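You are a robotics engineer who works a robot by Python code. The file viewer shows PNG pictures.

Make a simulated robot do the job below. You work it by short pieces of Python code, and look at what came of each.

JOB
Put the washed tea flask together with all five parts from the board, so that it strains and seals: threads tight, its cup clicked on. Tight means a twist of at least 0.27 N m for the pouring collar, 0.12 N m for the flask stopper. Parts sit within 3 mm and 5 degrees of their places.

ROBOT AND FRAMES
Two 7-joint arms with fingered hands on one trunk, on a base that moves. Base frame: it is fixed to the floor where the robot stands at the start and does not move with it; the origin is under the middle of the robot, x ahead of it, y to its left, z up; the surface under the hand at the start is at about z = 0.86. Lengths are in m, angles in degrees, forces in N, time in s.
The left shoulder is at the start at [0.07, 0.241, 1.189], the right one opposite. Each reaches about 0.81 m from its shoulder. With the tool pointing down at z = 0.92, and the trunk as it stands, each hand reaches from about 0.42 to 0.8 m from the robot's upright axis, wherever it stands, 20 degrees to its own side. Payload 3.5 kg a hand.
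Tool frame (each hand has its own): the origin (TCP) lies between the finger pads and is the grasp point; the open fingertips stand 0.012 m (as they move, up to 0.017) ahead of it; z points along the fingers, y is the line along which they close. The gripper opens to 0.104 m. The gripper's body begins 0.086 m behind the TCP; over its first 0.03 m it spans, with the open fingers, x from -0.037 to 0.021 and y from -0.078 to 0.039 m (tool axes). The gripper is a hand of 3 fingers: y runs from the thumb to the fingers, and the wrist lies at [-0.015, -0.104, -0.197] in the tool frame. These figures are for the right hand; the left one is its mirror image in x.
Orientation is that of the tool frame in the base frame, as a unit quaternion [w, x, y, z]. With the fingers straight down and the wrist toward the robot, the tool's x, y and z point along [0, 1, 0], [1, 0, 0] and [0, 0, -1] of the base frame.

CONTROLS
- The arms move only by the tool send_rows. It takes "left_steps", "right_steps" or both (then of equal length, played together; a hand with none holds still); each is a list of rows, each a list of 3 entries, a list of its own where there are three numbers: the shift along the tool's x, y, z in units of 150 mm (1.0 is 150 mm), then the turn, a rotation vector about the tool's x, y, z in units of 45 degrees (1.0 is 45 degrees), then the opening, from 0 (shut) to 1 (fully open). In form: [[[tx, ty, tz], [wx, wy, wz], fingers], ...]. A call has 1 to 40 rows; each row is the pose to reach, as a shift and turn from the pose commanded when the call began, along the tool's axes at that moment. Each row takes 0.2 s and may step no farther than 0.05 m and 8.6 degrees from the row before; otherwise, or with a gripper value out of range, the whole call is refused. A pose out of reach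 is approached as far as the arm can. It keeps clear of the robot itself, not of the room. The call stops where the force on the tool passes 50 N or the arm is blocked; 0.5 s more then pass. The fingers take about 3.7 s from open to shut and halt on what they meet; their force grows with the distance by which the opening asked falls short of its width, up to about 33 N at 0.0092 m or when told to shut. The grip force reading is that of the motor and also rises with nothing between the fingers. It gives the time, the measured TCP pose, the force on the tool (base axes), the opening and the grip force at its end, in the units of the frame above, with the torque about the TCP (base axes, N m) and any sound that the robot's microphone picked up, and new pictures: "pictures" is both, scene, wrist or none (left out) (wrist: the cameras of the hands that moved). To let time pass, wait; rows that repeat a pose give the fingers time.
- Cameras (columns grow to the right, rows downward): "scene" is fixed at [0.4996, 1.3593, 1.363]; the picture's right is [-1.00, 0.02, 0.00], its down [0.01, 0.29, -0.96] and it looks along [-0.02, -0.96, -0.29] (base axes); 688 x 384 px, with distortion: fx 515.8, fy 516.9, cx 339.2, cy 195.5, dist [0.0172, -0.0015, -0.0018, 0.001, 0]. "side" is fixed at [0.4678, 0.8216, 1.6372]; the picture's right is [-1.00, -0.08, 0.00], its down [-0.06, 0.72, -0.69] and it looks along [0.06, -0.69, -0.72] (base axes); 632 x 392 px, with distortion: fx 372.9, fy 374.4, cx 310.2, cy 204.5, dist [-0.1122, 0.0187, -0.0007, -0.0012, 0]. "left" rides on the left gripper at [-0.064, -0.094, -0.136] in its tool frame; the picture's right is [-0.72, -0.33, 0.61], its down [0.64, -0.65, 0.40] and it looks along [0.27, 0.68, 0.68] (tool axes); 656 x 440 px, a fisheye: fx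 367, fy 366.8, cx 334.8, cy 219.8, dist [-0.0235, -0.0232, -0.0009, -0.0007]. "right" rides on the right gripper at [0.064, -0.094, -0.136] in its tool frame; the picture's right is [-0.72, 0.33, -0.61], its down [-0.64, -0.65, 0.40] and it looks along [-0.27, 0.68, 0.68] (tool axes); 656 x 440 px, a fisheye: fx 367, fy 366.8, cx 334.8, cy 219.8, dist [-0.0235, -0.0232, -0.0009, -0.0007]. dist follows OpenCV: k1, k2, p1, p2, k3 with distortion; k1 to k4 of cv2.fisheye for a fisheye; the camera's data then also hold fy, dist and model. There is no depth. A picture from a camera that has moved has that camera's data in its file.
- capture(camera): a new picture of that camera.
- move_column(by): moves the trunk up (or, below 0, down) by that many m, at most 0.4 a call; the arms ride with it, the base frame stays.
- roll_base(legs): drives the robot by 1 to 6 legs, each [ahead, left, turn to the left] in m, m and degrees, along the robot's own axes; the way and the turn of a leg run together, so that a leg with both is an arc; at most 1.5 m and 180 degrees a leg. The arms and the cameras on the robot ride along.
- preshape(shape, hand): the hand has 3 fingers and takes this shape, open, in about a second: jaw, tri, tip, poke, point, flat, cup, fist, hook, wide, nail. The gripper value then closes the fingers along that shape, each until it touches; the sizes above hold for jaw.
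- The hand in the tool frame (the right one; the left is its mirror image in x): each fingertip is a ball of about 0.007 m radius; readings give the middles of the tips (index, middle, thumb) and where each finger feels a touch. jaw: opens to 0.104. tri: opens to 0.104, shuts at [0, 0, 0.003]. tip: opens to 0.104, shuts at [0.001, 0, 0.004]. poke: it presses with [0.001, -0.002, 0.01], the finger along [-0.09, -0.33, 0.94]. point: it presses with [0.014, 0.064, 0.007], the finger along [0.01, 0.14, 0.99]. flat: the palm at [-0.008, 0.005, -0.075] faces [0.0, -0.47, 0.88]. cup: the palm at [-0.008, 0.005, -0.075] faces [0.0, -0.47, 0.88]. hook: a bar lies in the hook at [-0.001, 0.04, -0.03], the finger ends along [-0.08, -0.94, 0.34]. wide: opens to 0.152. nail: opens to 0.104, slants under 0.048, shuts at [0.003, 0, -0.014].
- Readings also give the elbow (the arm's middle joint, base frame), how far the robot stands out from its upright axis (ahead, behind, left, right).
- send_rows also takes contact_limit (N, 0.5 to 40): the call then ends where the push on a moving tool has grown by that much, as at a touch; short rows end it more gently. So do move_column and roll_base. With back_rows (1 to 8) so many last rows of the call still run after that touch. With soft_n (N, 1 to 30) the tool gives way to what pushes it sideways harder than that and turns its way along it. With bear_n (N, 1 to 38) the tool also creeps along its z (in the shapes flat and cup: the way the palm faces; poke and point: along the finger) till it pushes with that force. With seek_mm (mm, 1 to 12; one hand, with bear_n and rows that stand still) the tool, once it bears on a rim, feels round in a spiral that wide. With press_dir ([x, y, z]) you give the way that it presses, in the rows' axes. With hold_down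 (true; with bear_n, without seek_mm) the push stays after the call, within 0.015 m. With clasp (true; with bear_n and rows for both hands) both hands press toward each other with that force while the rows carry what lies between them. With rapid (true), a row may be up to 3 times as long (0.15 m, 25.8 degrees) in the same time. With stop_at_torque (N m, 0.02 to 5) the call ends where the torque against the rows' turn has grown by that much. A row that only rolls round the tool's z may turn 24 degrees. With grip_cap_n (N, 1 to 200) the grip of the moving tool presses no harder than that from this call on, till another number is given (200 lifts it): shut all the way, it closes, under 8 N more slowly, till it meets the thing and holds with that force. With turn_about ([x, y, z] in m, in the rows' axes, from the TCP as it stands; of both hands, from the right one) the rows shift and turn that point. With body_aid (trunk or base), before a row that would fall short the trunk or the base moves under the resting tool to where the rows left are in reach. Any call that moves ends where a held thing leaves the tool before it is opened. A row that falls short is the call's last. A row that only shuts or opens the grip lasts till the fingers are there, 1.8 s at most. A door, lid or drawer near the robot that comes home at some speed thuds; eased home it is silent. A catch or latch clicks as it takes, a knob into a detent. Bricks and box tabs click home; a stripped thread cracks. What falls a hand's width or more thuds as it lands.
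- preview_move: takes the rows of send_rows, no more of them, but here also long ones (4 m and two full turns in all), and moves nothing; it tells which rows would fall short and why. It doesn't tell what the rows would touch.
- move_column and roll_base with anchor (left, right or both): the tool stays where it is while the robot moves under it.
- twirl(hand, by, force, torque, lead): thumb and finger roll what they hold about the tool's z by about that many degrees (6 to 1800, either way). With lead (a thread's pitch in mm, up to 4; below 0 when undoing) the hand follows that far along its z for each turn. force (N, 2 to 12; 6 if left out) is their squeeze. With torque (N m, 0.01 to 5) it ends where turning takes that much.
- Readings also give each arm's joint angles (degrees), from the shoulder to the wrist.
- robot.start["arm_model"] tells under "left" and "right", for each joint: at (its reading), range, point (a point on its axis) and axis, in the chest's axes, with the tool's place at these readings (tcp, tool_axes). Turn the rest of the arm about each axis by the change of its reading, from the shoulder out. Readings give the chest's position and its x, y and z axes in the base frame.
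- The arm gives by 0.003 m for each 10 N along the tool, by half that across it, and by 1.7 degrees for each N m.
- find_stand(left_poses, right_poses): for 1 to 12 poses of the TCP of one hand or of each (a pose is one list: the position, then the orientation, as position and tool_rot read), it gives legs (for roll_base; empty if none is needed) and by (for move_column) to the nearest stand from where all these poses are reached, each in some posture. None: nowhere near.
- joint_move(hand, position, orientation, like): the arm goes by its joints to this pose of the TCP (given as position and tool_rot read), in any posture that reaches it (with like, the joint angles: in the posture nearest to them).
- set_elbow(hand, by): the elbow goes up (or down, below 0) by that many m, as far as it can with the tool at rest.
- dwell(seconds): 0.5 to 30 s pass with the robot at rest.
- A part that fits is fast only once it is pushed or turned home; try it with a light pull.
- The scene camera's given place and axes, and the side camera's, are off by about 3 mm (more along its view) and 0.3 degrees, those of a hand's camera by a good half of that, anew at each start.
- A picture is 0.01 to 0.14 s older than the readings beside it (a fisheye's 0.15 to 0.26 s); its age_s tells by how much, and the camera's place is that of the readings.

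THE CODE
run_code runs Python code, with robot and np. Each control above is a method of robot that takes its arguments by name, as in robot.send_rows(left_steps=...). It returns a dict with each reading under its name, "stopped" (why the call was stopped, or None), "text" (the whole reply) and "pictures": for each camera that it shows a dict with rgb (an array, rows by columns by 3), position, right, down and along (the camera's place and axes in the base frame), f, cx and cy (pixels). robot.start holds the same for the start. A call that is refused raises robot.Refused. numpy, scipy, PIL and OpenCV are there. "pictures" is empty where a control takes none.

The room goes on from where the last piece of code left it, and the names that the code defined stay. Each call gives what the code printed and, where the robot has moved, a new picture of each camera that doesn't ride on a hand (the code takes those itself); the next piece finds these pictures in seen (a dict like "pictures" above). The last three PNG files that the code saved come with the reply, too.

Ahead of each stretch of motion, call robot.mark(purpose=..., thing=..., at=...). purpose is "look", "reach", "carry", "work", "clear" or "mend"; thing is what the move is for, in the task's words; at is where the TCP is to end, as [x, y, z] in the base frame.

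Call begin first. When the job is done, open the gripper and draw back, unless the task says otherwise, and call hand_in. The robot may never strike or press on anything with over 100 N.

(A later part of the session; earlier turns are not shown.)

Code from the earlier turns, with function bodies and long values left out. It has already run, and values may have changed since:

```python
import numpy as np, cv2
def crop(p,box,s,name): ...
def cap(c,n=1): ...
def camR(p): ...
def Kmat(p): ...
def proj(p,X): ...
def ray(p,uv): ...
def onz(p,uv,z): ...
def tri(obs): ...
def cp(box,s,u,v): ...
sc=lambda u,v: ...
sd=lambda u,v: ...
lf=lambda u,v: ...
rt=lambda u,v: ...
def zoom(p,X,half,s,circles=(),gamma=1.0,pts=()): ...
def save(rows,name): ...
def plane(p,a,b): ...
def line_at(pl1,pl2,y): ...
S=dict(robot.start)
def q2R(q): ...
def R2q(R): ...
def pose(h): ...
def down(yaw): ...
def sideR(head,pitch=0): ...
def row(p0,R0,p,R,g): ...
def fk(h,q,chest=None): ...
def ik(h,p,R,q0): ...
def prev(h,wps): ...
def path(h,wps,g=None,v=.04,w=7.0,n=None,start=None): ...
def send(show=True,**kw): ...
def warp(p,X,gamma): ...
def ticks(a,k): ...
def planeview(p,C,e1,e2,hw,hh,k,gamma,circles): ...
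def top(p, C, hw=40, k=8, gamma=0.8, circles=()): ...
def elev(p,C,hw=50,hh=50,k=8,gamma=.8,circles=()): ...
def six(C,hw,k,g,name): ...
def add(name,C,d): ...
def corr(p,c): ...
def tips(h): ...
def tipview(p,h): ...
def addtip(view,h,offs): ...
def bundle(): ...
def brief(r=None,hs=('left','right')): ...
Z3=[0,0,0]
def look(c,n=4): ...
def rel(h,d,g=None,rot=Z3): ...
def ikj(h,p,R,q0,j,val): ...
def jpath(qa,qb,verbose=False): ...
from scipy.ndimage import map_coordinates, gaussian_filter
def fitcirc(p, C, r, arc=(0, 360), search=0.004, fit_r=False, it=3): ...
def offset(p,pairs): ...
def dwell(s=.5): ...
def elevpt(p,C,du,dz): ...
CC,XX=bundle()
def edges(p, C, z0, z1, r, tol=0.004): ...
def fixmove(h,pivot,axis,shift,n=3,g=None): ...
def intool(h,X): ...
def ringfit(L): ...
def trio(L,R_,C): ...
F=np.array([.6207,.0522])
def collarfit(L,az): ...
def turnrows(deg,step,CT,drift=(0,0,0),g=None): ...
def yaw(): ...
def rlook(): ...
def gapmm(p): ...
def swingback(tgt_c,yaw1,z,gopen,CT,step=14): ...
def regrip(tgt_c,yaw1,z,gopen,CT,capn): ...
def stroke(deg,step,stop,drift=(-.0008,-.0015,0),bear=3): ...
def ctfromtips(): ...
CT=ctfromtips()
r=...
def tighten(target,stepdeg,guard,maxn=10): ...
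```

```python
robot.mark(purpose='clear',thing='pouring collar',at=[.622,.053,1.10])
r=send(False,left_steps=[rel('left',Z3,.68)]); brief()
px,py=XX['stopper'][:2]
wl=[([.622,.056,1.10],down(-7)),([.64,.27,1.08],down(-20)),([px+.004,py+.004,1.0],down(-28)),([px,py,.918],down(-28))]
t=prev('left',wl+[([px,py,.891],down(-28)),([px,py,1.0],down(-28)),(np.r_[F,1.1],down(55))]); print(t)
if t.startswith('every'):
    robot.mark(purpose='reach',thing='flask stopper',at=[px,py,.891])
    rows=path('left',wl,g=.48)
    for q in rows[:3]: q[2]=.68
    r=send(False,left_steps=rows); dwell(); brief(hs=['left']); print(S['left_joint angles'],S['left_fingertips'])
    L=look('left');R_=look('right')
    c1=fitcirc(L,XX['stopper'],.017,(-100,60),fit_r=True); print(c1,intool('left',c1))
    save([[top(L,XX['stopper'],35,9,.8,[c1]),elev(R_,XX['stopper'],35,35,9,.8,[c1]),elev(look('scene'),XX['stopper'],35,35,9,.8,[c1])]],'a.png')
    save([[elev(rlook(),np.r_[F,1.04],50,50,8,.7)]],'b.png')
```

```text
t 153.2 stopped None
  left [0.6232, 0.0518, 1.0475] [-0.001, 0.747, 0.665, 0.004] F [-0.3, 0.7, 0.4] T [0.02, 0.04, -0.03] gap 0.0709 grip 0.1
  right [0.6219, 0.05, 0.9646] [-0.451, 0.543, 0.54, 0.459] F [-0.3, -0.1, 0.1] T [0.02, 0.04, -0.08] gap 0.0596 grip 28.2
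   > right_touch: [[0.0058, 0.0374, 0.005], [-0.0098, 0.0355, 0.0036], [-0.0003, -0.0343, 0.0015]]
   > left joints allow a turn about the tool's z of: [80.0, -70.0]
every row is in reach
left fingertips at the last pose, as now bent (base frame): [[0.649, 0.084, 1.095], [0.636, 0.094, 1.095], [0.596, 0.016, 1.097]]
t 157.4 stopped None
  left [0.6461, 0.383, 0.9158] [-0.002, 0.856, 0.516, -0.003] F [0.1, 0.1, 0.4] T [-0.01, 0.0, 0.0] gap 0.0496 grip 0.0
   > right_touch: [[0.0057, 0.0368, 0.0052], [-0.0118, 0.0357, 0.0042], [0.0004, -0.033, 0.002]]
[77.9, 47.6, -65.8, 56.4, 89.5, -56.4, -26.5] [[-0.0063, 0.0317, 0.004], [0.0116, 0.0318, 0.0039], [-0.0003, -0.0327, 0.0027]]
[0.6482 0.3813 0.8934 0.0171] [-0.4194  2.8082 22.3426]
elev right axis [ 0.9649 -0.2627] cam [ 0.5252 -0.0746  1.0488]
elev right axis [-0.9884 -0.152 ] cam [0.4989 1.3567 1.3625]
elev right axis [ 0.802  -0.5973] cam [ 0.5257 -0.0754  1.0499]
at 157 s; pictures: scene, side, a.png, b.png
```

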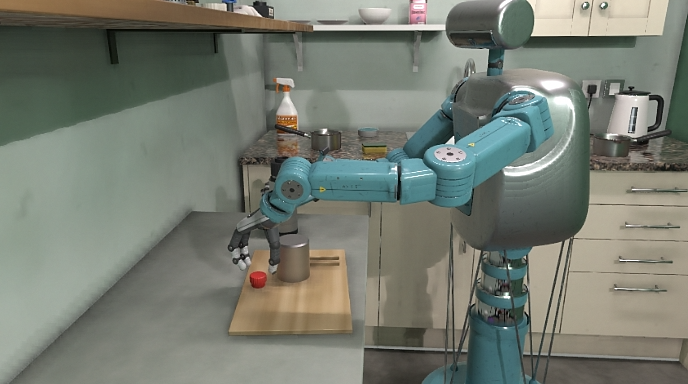

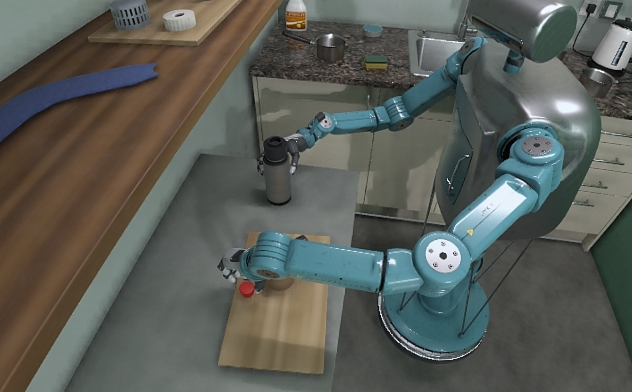

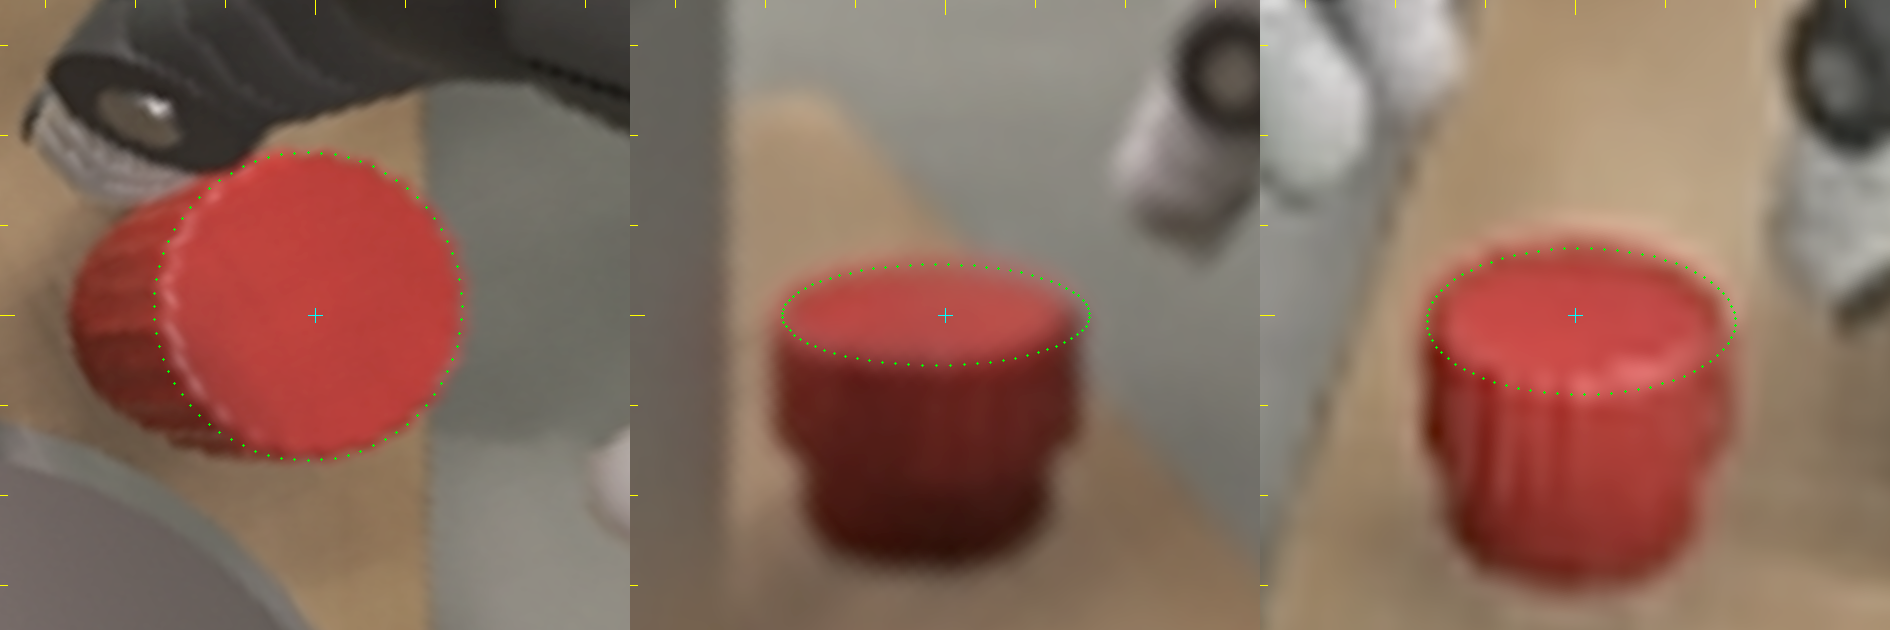

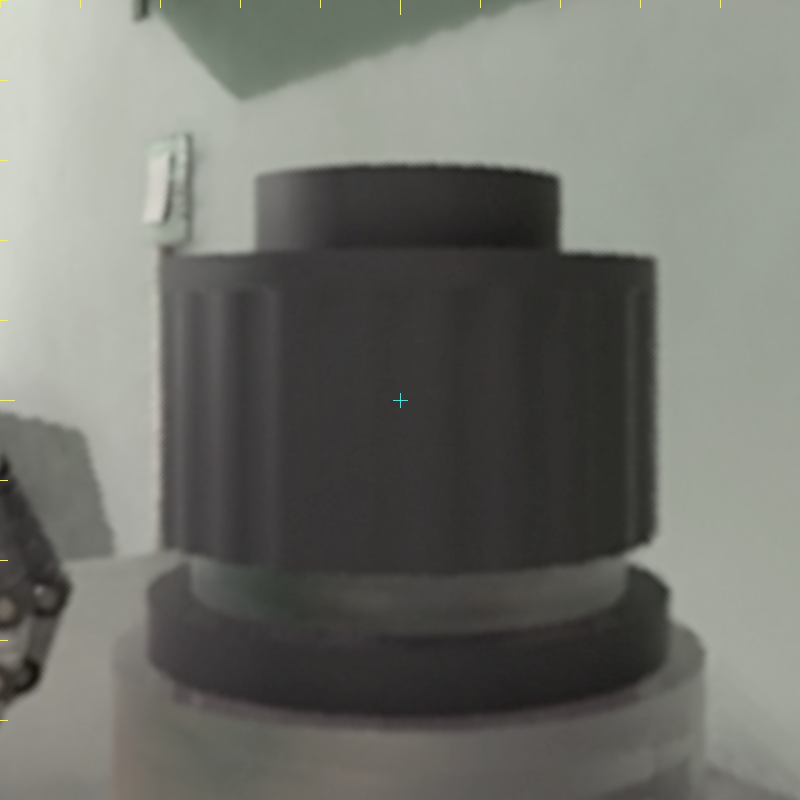

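```python
px,py=c1[:2]
tg=np.array([px,py,.8902])-down(-28).apply([.0013,-.0008,0])
r=send(False,left_steps=path('left',[(tg,down(-28))],g=.42,n=5)); brief(hs=['left']); print(tips('left'))
d=tg-pose('left')[0]; print(d)
rows=([rel('left',d,.40)] if np.abs(d).max()>.0013 else []); d=d if rows else Z3
r=send(False,left_steps=rows+[rel('left',d,0)],grip_cap_n=14); brief(hs=['left']); print(S['left_fingertips'])
L=look('left');R_=look('right')
c1=fitcirc(L,[px,py,.8934],.017,(-110,30)); print(c1,intool('left',c1))
save([[top(L,XX['stopper'],35,9,.8,[c1]),elev(R_,XX['stopper'],35,35,9,.8,[c1]),elev(look('scene'),XX['stopper'],35,35,9,.8,[c1])]],'a.png')
```

```text
t 158.8 stopped None
  left [0.6491, 0.3771, 0.8889] [0.001, 0.859, 0.512, 0.001] F [-0.3, -0.7, -0.2] T [0.0, -0.02, 0.0] gap 0.0419 grip 0.2
   > right_touch: [[0.0059, 0.0372, 0.0052], [-0.0113, 0.0358, 0.0039], [-0.0002, -0.0339, 0.0017]]
   > left joints allow a turn about the tool's z of: [20.0, -120.0]
[[0.6718 0.358  0.885 ]
 [0.6791 0.3727 0.8845]
 [0.6229 0.3921 0.8862]]
[-0.0008  0.0027  0.0013]
t 160.3 stopped None
  left [0.6498, 0.3797, 0.8915] [0.0, 0.858, 0.513, 0.0] F [-0.6, 0.6, 0.6] T [0.02, -0.02, -0.03] gap 0.0271 grip 14.0
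   > left_touch: [[-0.0046, 0.0157, 0.0041], [0.0093, 0.015, 0.0039], [0.0002, -0.0171, 0.0024]]
   > right_touch: [[0.006, 0.0371, 0.0052], [-0.0113, 0.0367, 0.0037], [0.0002, -0.0339, 0.0024]]
   > left joints allow a turn about the tool's z of: [20.0, -120.0]
[[-0.0059, 0.0202, 0.0044], [0.0111, 0.0201, 0.0034], [0.0003, -0.0219, 0.0034]]
[0.6497 0.3809 0.8934 0.017 ] [ 1.0007 -0.6968 -1.9   ]
elev right axis [ 0.9648 -0.2628] cam [ 0.5251 -0.0747  1.0486]
elev right axis [-0.9884 -0.152 ] cam [0.4989 1.3567 1.3625]
at 160 s; pictures: scene, side, a.png
```

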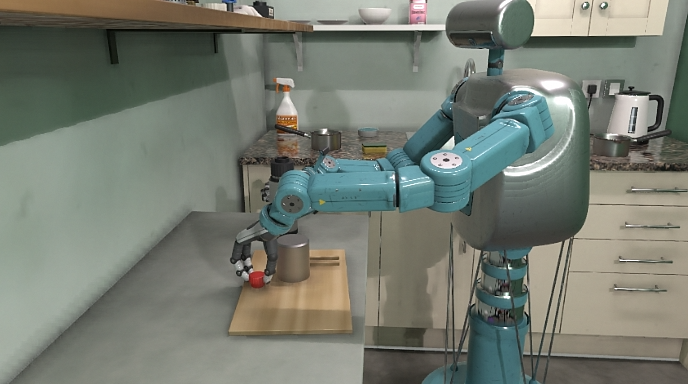

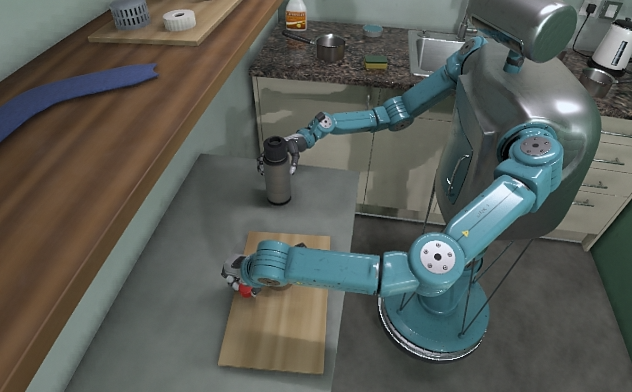

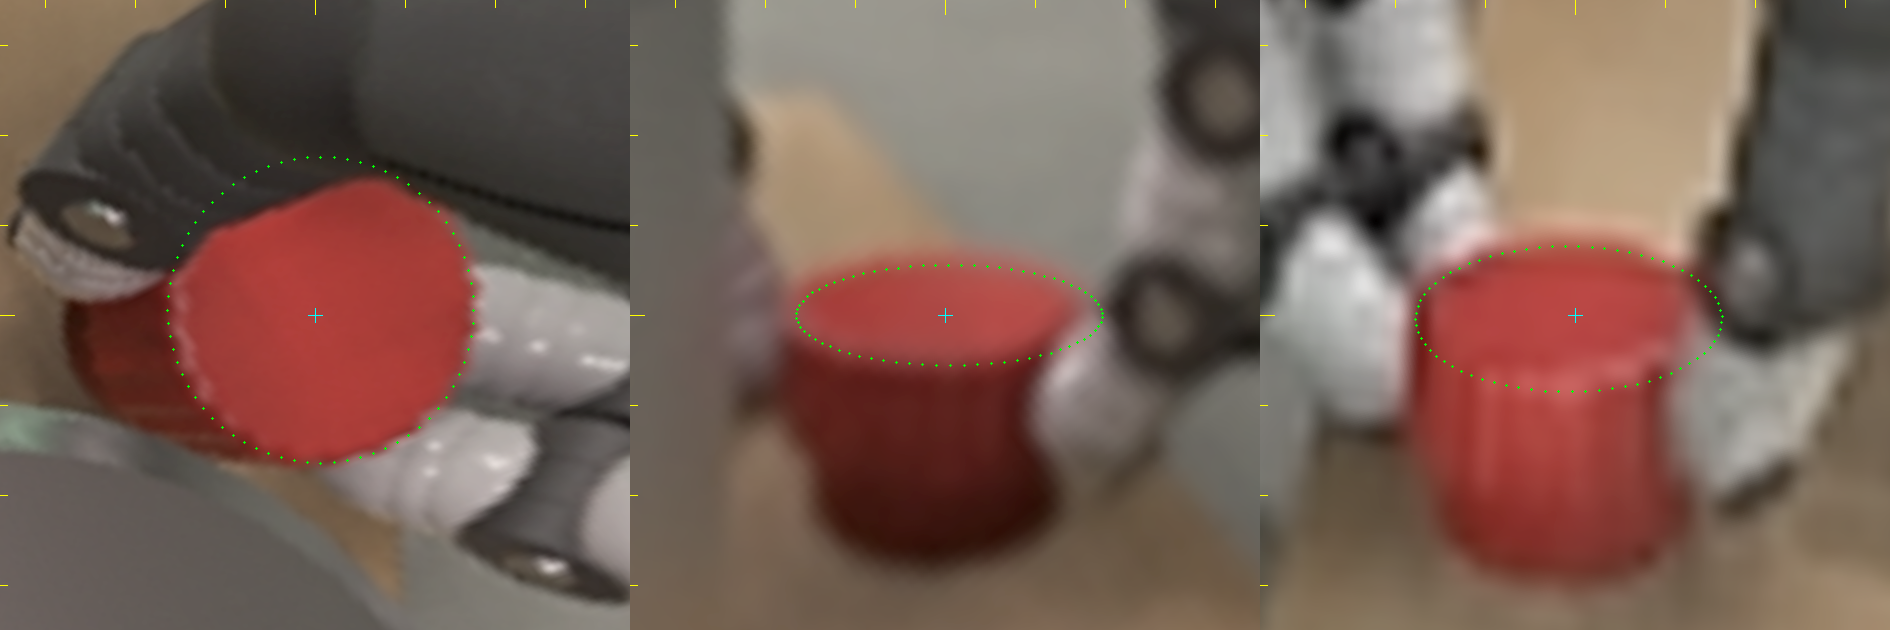

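```python
CT=np.array([.001,-.0007,0]); FL=np.array([.6222,.0535])
tg=np.r_[FL,1.098]-down(50).apply(CT)
robot.mark(purpose='carry',thing='flask stopper',at=[tg[0],tg[1],1.084])
r=send(False,left_steps=path('left',[([.652,.383,.99],down(-28)),([.64,.27,1.07],down(0)),([.626,.10,1.108],down(42)),(tg,down(50))],v=.033))
if r['stopped'] is None: dwell()
brief(); print(S['left_fingertips'],S['left_joint angles'])
def stopview():
    global L,R_
    L=look('left');R_=rlook(); p0,R0=pose('left'); cc=p0+R0.apply(CT)
    c1=fitcirc(L,cc+[0,0,.0019],.017,(-32,108),search=.003); c2=fitcirc(L,np.r_[FL,1.058],.0305,(200,380),search=.003); c3=fitcirc(L,np.r_[FL,1.068],.0187,(200,340),search=.003)
    print(c1,intool('left',c1),c2,c3)
    save([[elev(R_,np.r_[F,1.08],35,35,12,.7),elev(L,np.r_[FL,1.07],35,35,12,.6,[c1,c2,c3])]],'a.png')
stopview()
```

```text
t 165.3 stopped None
  left [0.6219, 0.0535, 1.0996] [0.002, 0.342, 0.94, 0.001] F [0.4, -0.8, -1.2] T [0.0, 0.0, -0.01] gap 0.027 grip 14.0
  right [0.622, 0.0501, 0.9644] [-0.451, 0.544, 0.539, 0.458] F [-0.9, -1.3, 0.8] T [0.01, -0.01, -0.02] gap 0.0595 grip 28.1
   > left_touch: [[-0.0051, 0.0152, 0.004], [0.009, 0.0147, 0.004], [0.0001, -0.017, 0.0024]]
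   > right_touch: [[0.0058, 0.037, 0.0051], [-0.0112, 0.0355, 0.004], [-0.0009, -0.034, 0.0026]]
[[-0.0052, 0.0194, 0.0039], [0.0117, 0.0198, 0.0029], [0.0003, -0.0219, 0.0034]] [108.8, -3.6, -85.6, 50.7, 58.7, -106.7, 96.4]
[0.6224 0.0565 1.1015 0.017 ] [ 1.5112  2.6554 -1.8907] [0.6232 0.0525 1.058  0.0305] [0.6201 0.0548 1.068  0.0187]
elev right axis [ 0.802  -0.5973] cam [ 0.5257 -0.0754  1.0499]
elev right axis [ 0.9946 -0.1037] cam [ 0.6106 -0.0578  1.2346]
at 165 s; pictures: scene, side, a.png
```

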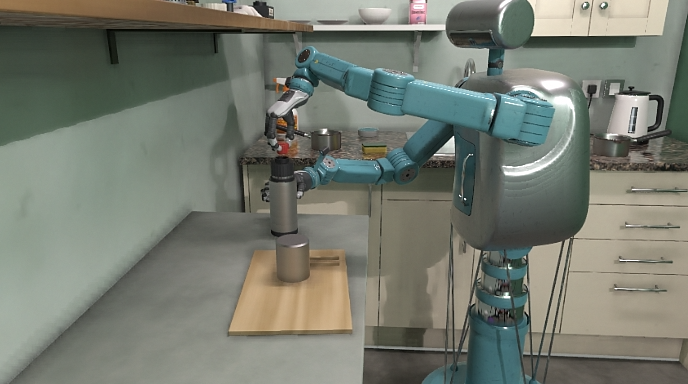

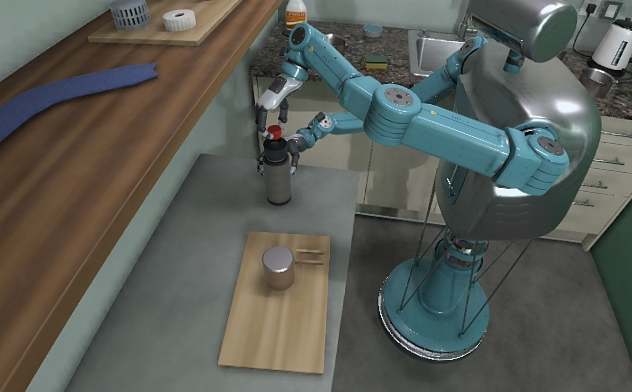

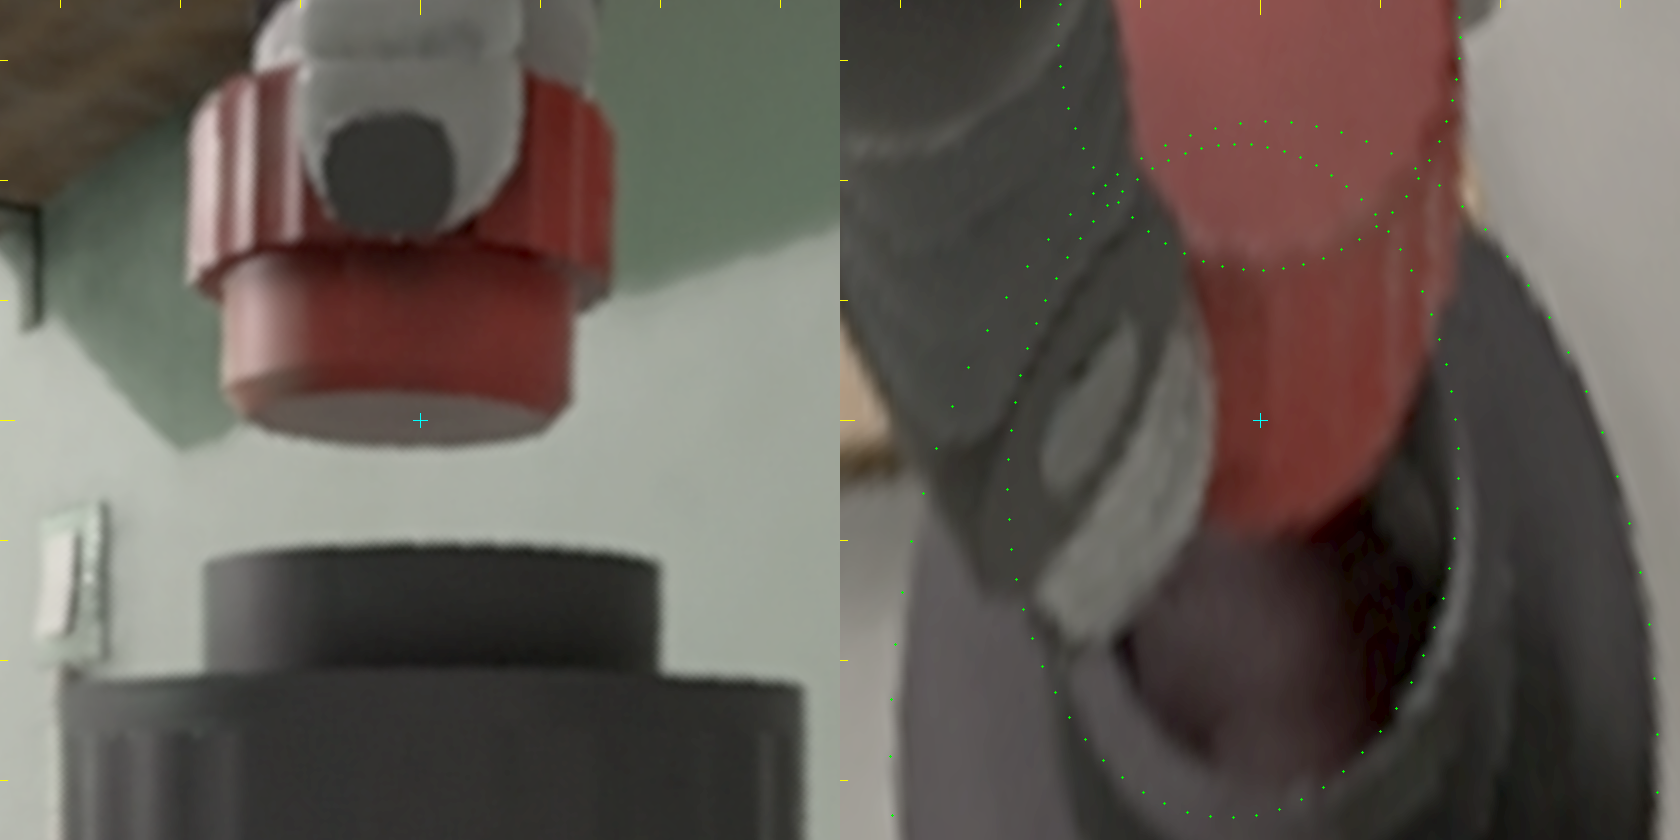

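```python
r=send(False,left_steps=fixmove('left',[.6205,.054,1.079],[.017,-.013,1],[.0024,-.0018,-.0085],n=4)); dwell(); brief(hs=['left'])
stopview()
```

```text
t 166.9 stopped None
  left [0.6245, 0.0529, 1.0914] [0.012, 0.343, 0.939, -0.005] F [0.4, -1.2, -0.2] T [-0.01, 0.0, 0.01] gap 0.0263 grip 14.6
   > left_touch: [[-0.005, 0.0149, 0.0042], [0.0089, 0.0148, 0.0042], [0.0006, -0.017, 0.0026]]
   > right_touch: [[0.0052, 0.0371, 0.0046], [-0.0112, 0.0358, 0.0041], [0.0003, -0.0336, 0.0022]]
[0.624  0.0545 1.0933 0.017 ] [ 1.4001  0.8998 -1.9129] [0.6228 0.0524 1.058  0.0305] [0.6188 0.0541 1.068  0.0187]
elev right axis [ 0.802  -0.5973] cam [ 0.5257 -0.0754  1.0499]
elev right axis [ 0.9938 -0.1113] cam [ 0.6098 -0.0572  1.2283]
at 167 s; pictures: scene, side, a.png
```

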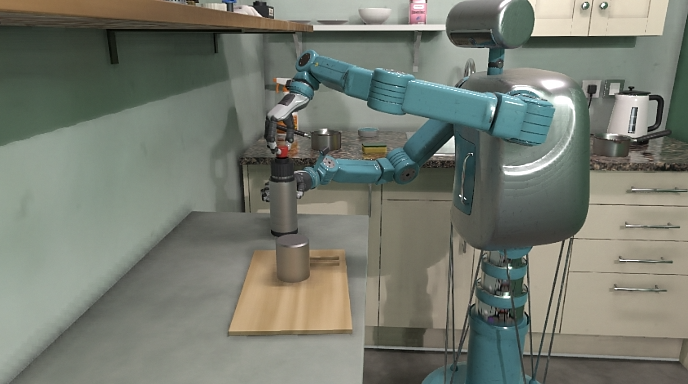

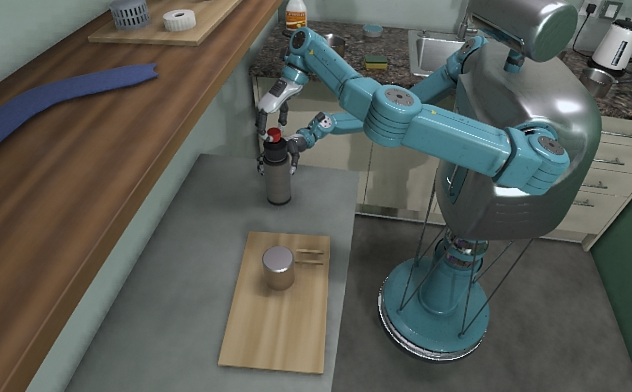

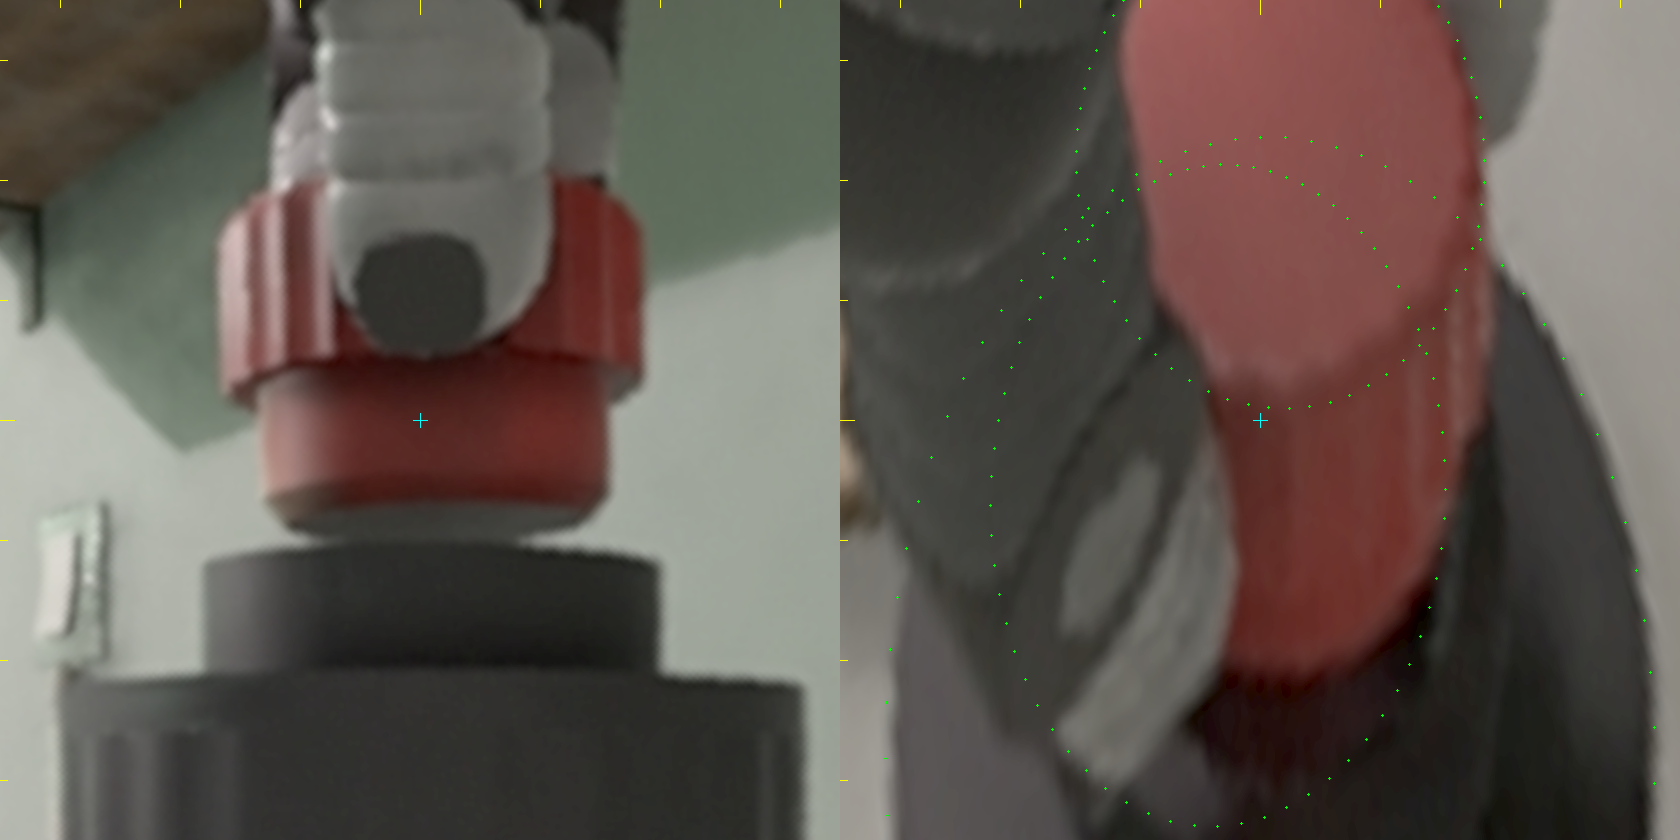

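```python
r=send(False,left_steps=[rel('left',[-.0004,-.0002,-dz],rot=[.3,.4,0]) for dz in np.arange(.0015,.0151,.0015)],contact_limit=3); print(r['stopped']); dwell(); brief()
stopview()
```

```text
stopped in row 9 (left hand): the force on the tool changed by as much as was asked; the commanded pose now lies on the row's line, as far along as the tool got
t 169.7 stopped None
  left [0.6244, 0.0533, 1.081] [0.008, 0.343, 0.939, -0.002] F [-1.0, -1.1, 0.5] T [0.03, 0.02, -0.01] gap 0.026 grip 14.4
  right [0.6219, 0.0501, 0.9644] [-0.451, 0.544, 0.539, 0.458] F [0.2, 0.6, -0.3] T [-0.04, 0.02, -0.01] gap 0.0595 grip 28.0
   > left_touch: [[-0.0047, 0.015, 0.0044], [0.009, 0.0153, 0.0046], [-0.0003, -0.0171, 0.0033]]
   > right_touch: [[0.0061, 0.0369, 0.0051], [-0.0112, 0.0356, 0.004], [-0.0006, -0.0344, 0.0017]]
[0.6235 0.0539 1.0829 0.017 ] [ 1.0338 -0.0822 -1.8997] [0.6226 0.0519 1.058  0.0305] [0.622  0.0548 1.068  0.0187]
elev right axis [ 0.802  -0.5973] cam [ 0.5257 -0.0754  1.0499]
elev right axis [ 0.9947 -0.1031] cam [ 0.6106 -0.0585  1.2169]
at 170 s; pictures: scene, side, a.png
```

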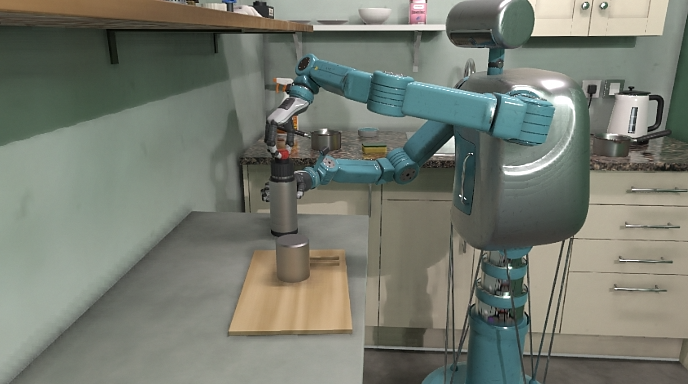

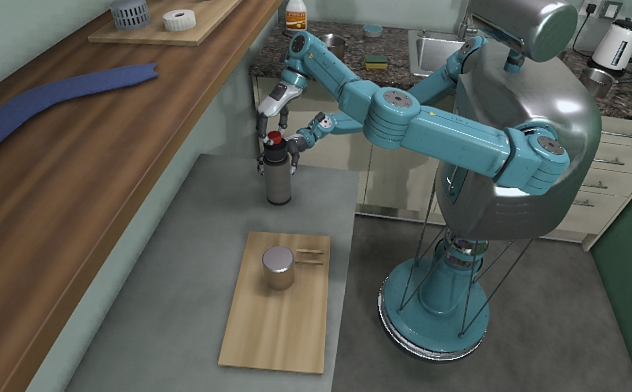

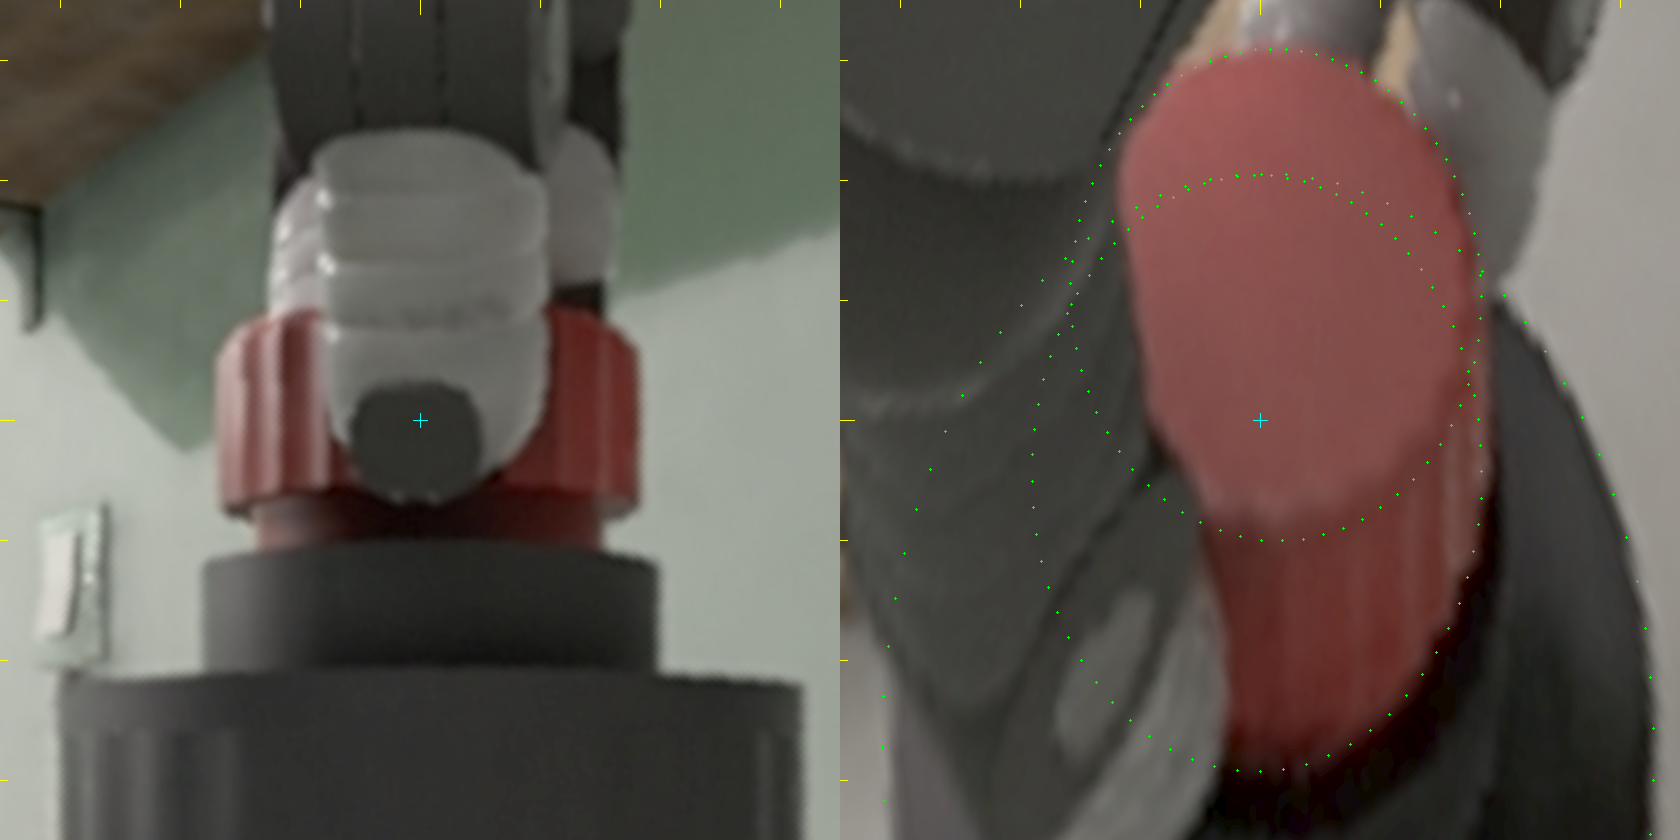

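```python
def gapmm(p):
    C=np.r_[F,1.08]; d=C-p['position']; d[2]=0; d/=np.linalg.norm(d); e1=np.array([d[1],-d[0],0])
    a=planeview(p,C,e1,np.array([0,0,-1.]),35,35,12,.7,()).astype(float)
    red=(a[...,0]-a[...,1])>18; tops=[np.argmax(red[:,u]) for u in range(300,560,4) if red[:,u].any()]
    g=gaussian_filter(a.mean(2)[:,690:740].mean(1),2,order=1); j=640+g[640:720].argmin()
    return int(np.percentile(tops,15)),int(j)
print(gapmm(R_))
robot.mark(purpose='work',thing='flask stopper',at=[.622,.052,1.079])
r=stroke(130,6,.10,drift=(-.001,-.0018,0))
save([[elev(rlook(),np.r_[F,1.08],35,35,12,.7)]],'a.png')
```

```text
(307, 677)
t 174.5 stopped None
  left [0.6217, 0.0502, 1.0791] [0.003, 0.996, 0.089, -0.009] F [-0.5, 1.9, 2.6] T [0.0, 0.0, 0.03] gap 0.0265 grip 14.2
  right [0.6231, 0.0501, 0.9643] [-0.451, 0.544, 0.539, 0.458] F [0.7, -0.3, 0.6] T [0.01, 0.02, -0.03] gap 0.0595 grip 28.2
   > left_touch: [[-0.0049, 0.0149, 0.004], [0.0088, 0.015, 0.0041], [0.0, -0.0172, 0.0026]]
   > right_touch: [[0.006, 0.0371, 0.0053], [-0.0111, 0.0359, 0.004], [-0.0008, -0.0341, 0.0019]]
   > left joints allow a turn about the tool's z of: [0.0, -140.0]
turned 129.65331831455987 yaw -79.78520305653169 [[-0.0052, 0.0194, 0.0039], [0.0118, 0.0199, 0.0041], [0.0011, -0.0224, 0.0035]] (306, 679)
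elev right axis [ 0.802  -0.5973] cam [ 0.5257 -0.0754  1.0499]
at 174 s; pictures: scene, side, a.png
```

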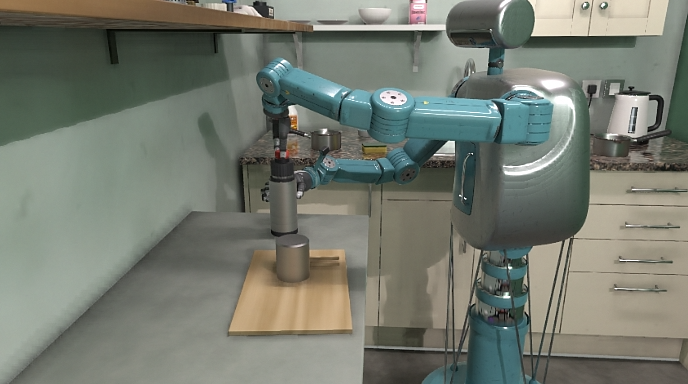

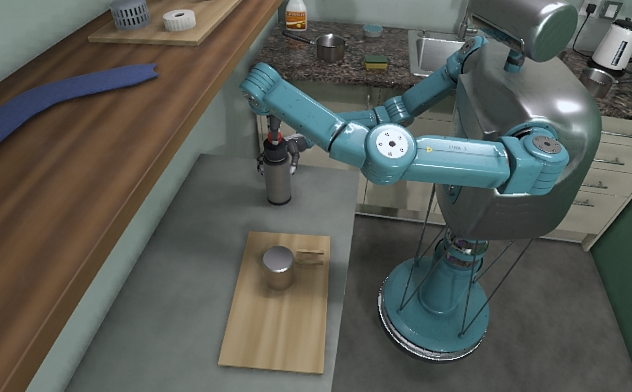

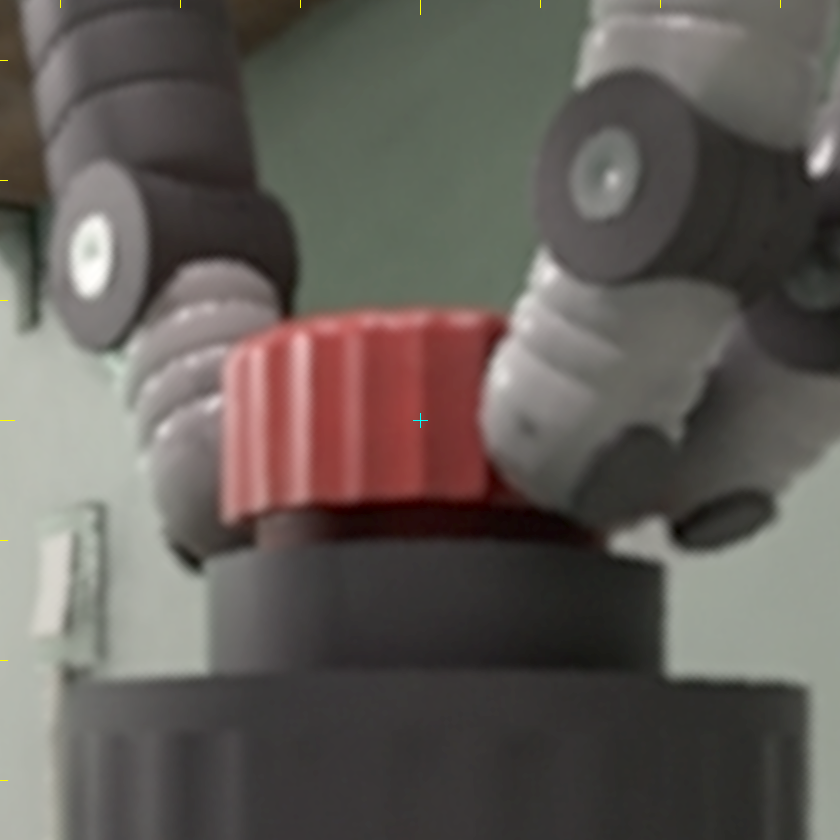

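```python
def gapmm(p):
    C=np.r_[F,1.08]; d=C-p['position']; d[2]=0; d/=np.linalg.norm(d); e1=np.array([d[1],-d[0],0])
    a=planeview(p,C,e1,np.array([0,0,-1.]),35,35,12,.7,()).astype(float)
    g=gaussian_filter((a[...,0]-a[...,1])[:,380:450].mean(1),2,order=1); i=270+g[270:400].argmax()
    g=gaussian_filter(a.mean(2)[:,690:740].mean(1),2,order=1); j=640+g[640:720].argmin()
    return int(i),int(j),round(float(j-i)/12*.89,2)
print(gapmm(rlook()))
def regrip2(c,yaw1,z,gopen,CT0,capn):
    r=send(False,left_steps=swingback(c,yaw1,z+.001,gopen,CT0))
    if r['stopped']: brief(); return r
    d=np.r_[c,z]-down(yaw1).apply(CT0)-pose('left')[0]; print('err',d)
    rows=[rel('left',d,gopen-.03)] if np.abs(d).max()>.0015 else []
    return send(False,left_steps=rows+[rel('left',d if rows else Z3,0)],grip_cap_n=capn)
CT0=np.array([.001,-.0005,0])
r=regrip2([.6235,.0537],50,1.0802,.43,CT0,16); brief(hs=['left']); print(S['left_fingertips']); t=np.array(S['left_fingertips']); CT=ctfromtips()-[.0008,.0007,0]; print(CT)
A_=elev(rlook(),np.r_[F,1.08],35,35,12,.7)
if r['stopped'] is None and S['left_finger_gap']>.022: r=stroke(130,5,.10,drift=(-.001,-.0014,0))
save([[A_,elev(rlook(),np.r_[F,1.08],35,35,12,.7)]],'a.png')
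```

```text
(308, 679, 27.52)
err [-0.0005  0.0004 -0.0005]
t 180.1 stopped None
  left [0.6252, 0.0532, 1.0811] [0.0, 0.344, 0.939, -0.001] F [0.9, 0.4, 0.7] T [-0.03, -0.01, -0.01] gap 0.0263 grip 12.6
   > left_touch: [[-0.0044, 0.0142, 0.0042], [0.0084, 0.0121, 0.0037], [-0.0011, -0.0186, 0.0028]]
   > right_touch: [[0.0059, 0.0369, 0.0044], [-0.011, 0.0361, 0.0042], [0.0001, -0.0337, 0.0022]]
   > left joints allow a turn about the tool's z of: [130.0, -10.0]
[[-0.0064, 0.0171, 0.0039], [0.0111, 0.0186, 0.0036], [-0.0002, -0.0243, 0.0032]]
[ 0.0007 -0.0026  0.    ]
elev right axis [ 0.802  -0.5973] cam [ 0.5257 -0.0754  1.0499]
t 185.8 stopped None
  left [0.6219, 0.0484, 1.081] [-0.002, 0.996, 0.084, 0.0] F [2.0, 1.4, 2.5] T [0.05, -0.02, 0.04] gap 0.0253 grip 15.4
  right [0.621, 0.049, 0.9644] [-0.45, 0.543, 0.54, 0.459] F [-1.7, -2.3, 1.2] T [-0.01, -0.04, 0.01] gap 0.0592 grip 27.7
   > left_touch: [[-0.0046, 0.0132, 0.0043], [0.0085, 0.0112, 0.0043], [-0.0013, -0.0202, 0.0029]]
   > right_touch: [[0.0066, 0.0374, 0.0046], [-0.0113, 0.0364, 0.0038], [0.0001, -0.0352, 0.002]]
   > left joints allow a turn about the tool's z of: [10.0, -140.0]
turned 130.11806082724925 yaw -80.35842942363577 [[-0.0072, 0.0166, 0.0046], [0.0106, 0.0172, 0.0038], [-0.0006, -0.0255, 0.0032]] (324, 683, 26.63)
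elev right axis [ 0.802  -0.5973] cam [ 0.5257 -0.0754  1.0499]
at 186 s; pictures: scene, side, a.png
```

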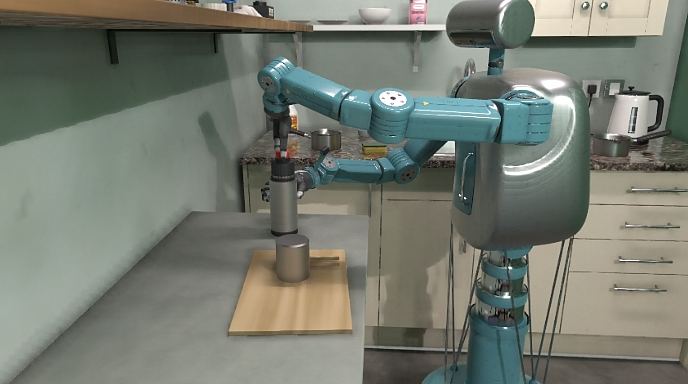

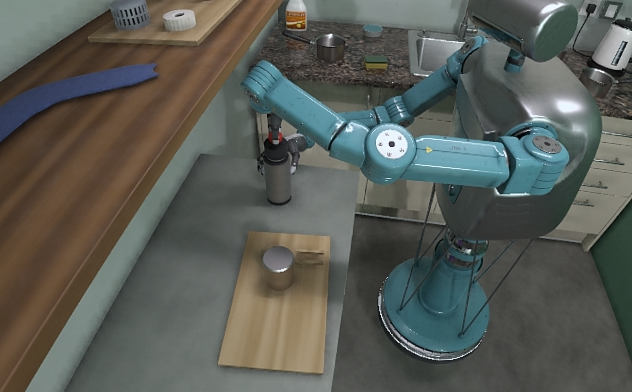

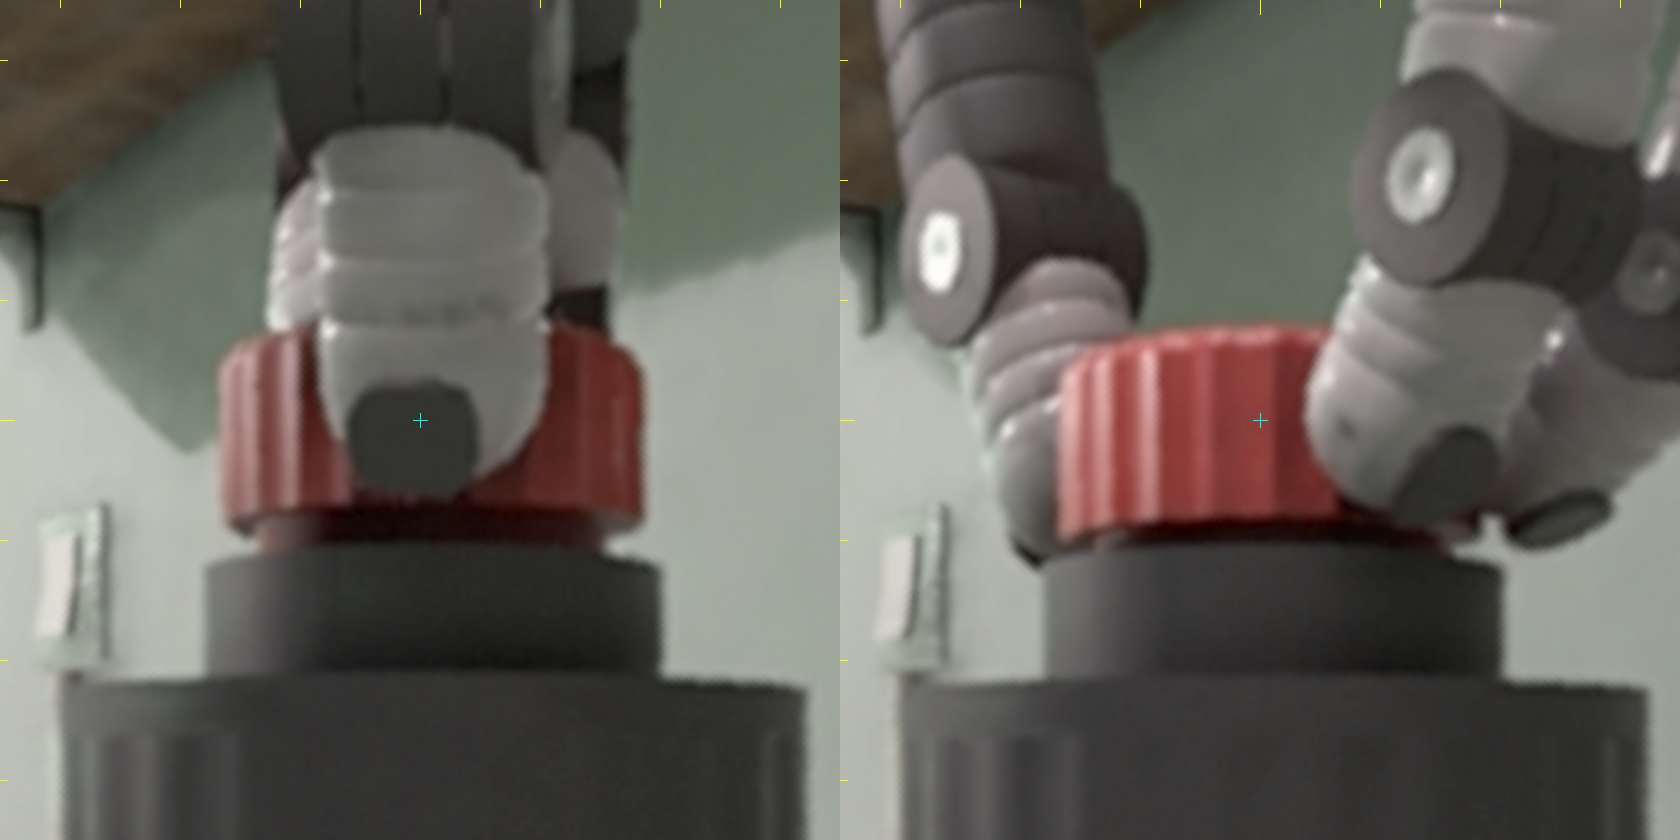

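```python
r=regrip2([.6228,.0527],50,1.0787,.43,CT0,16); brief(hs=['left']); print(S['left_fingertips']); CT=ctfromtips()-[.0008,.0007,0]; print(CT)
A_=elev(rlook(),np.r_[F,1.08],35,35,12,.7)
if r['stopped'] is None and S['left_finger_gap']>.022: r=stroke(130,4.5,.10,drift=(-.0005,-.001,0))
save([[A_,elev(rlook(),np.r_[F,1.08],35,35,12,.7)]],'a.png')
```

```text
err [ 0.0021 -0.0001  0.0007]
t 191.8 stopped None
  left [0.6244, 0.0522, 1.0776] [0.0, 0.34, 0.94, 0.001] F [-0.4, 0.6, 0.1] T [0.0, -0.03, 0.02] gap 0.0279 grip 11.1
   > left_touch: [[-0.0044, 0.0154, 0.0038], [0.009, 0.0147, 0.0054], [0.0009, -0.0181, 0.0025]]
   > right_touch: [[0.0063, 0.0369, 0.0054], [-0.011, 0.0358, 0.0041], [-0.0003, -0.034, 0.0022]]
   > left joints allow a turn about the tool's z of: [130.0, -10.0]
[[-0.0058, 0.0183, 0.0038], [0.0101, 0.0201, 0.0044], [0.0002, -0.0234, 0.0025]]
[ 0.0008 -0.0015  0.    ]
elev right axis [ 0.802  -0.5973] cam [ 0.5257 -0.0754  1.0499]
t 198.0 stopped None
  left [0.6215, 0.05, 1.0767] [0.0, 0.996, 0.09, 0.002] F [-1.8, 2.1, 1.9] T [0.05, 0.02, 0.0] gap 0.0268 grip 16.2
  right [0.6218, 0.0499, 0.9652] [-0.451, 0.543, 0.539, 0.459] F [1.7, -1.5, 1.4] T [0.0, 0.01, -0.07] gap 0.0592 grip 28.4
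   > left_touch: [[-0.0039, 0.0149, 0.0047], [0.0085, 0.0154, 0.0041], [0.001, -0.018, 0.0031]]
   > right_touch: [[0.0059, 0.0367, 0.0053], [-0.0108, 0.0369, 0.0038], [0.0001, -0.0336, 0.0019]]
   > left joints allow a turn about the tool's z of: [10.0, -140.0]
turned 129.90306053964065 yaw -79.67342744950994 [[-0.0058, 0.0183, 0.0038], [0.0115, 0.0193, 0.0033], [0.0002, -0.0234, 0.0025]] (341, 683, 25.37)
elev right axis [ 0.802  -0.5973] cam [ 0.5257 -0.0754  1.0499]
at 198 s; pictures: scene, side, a.png
```

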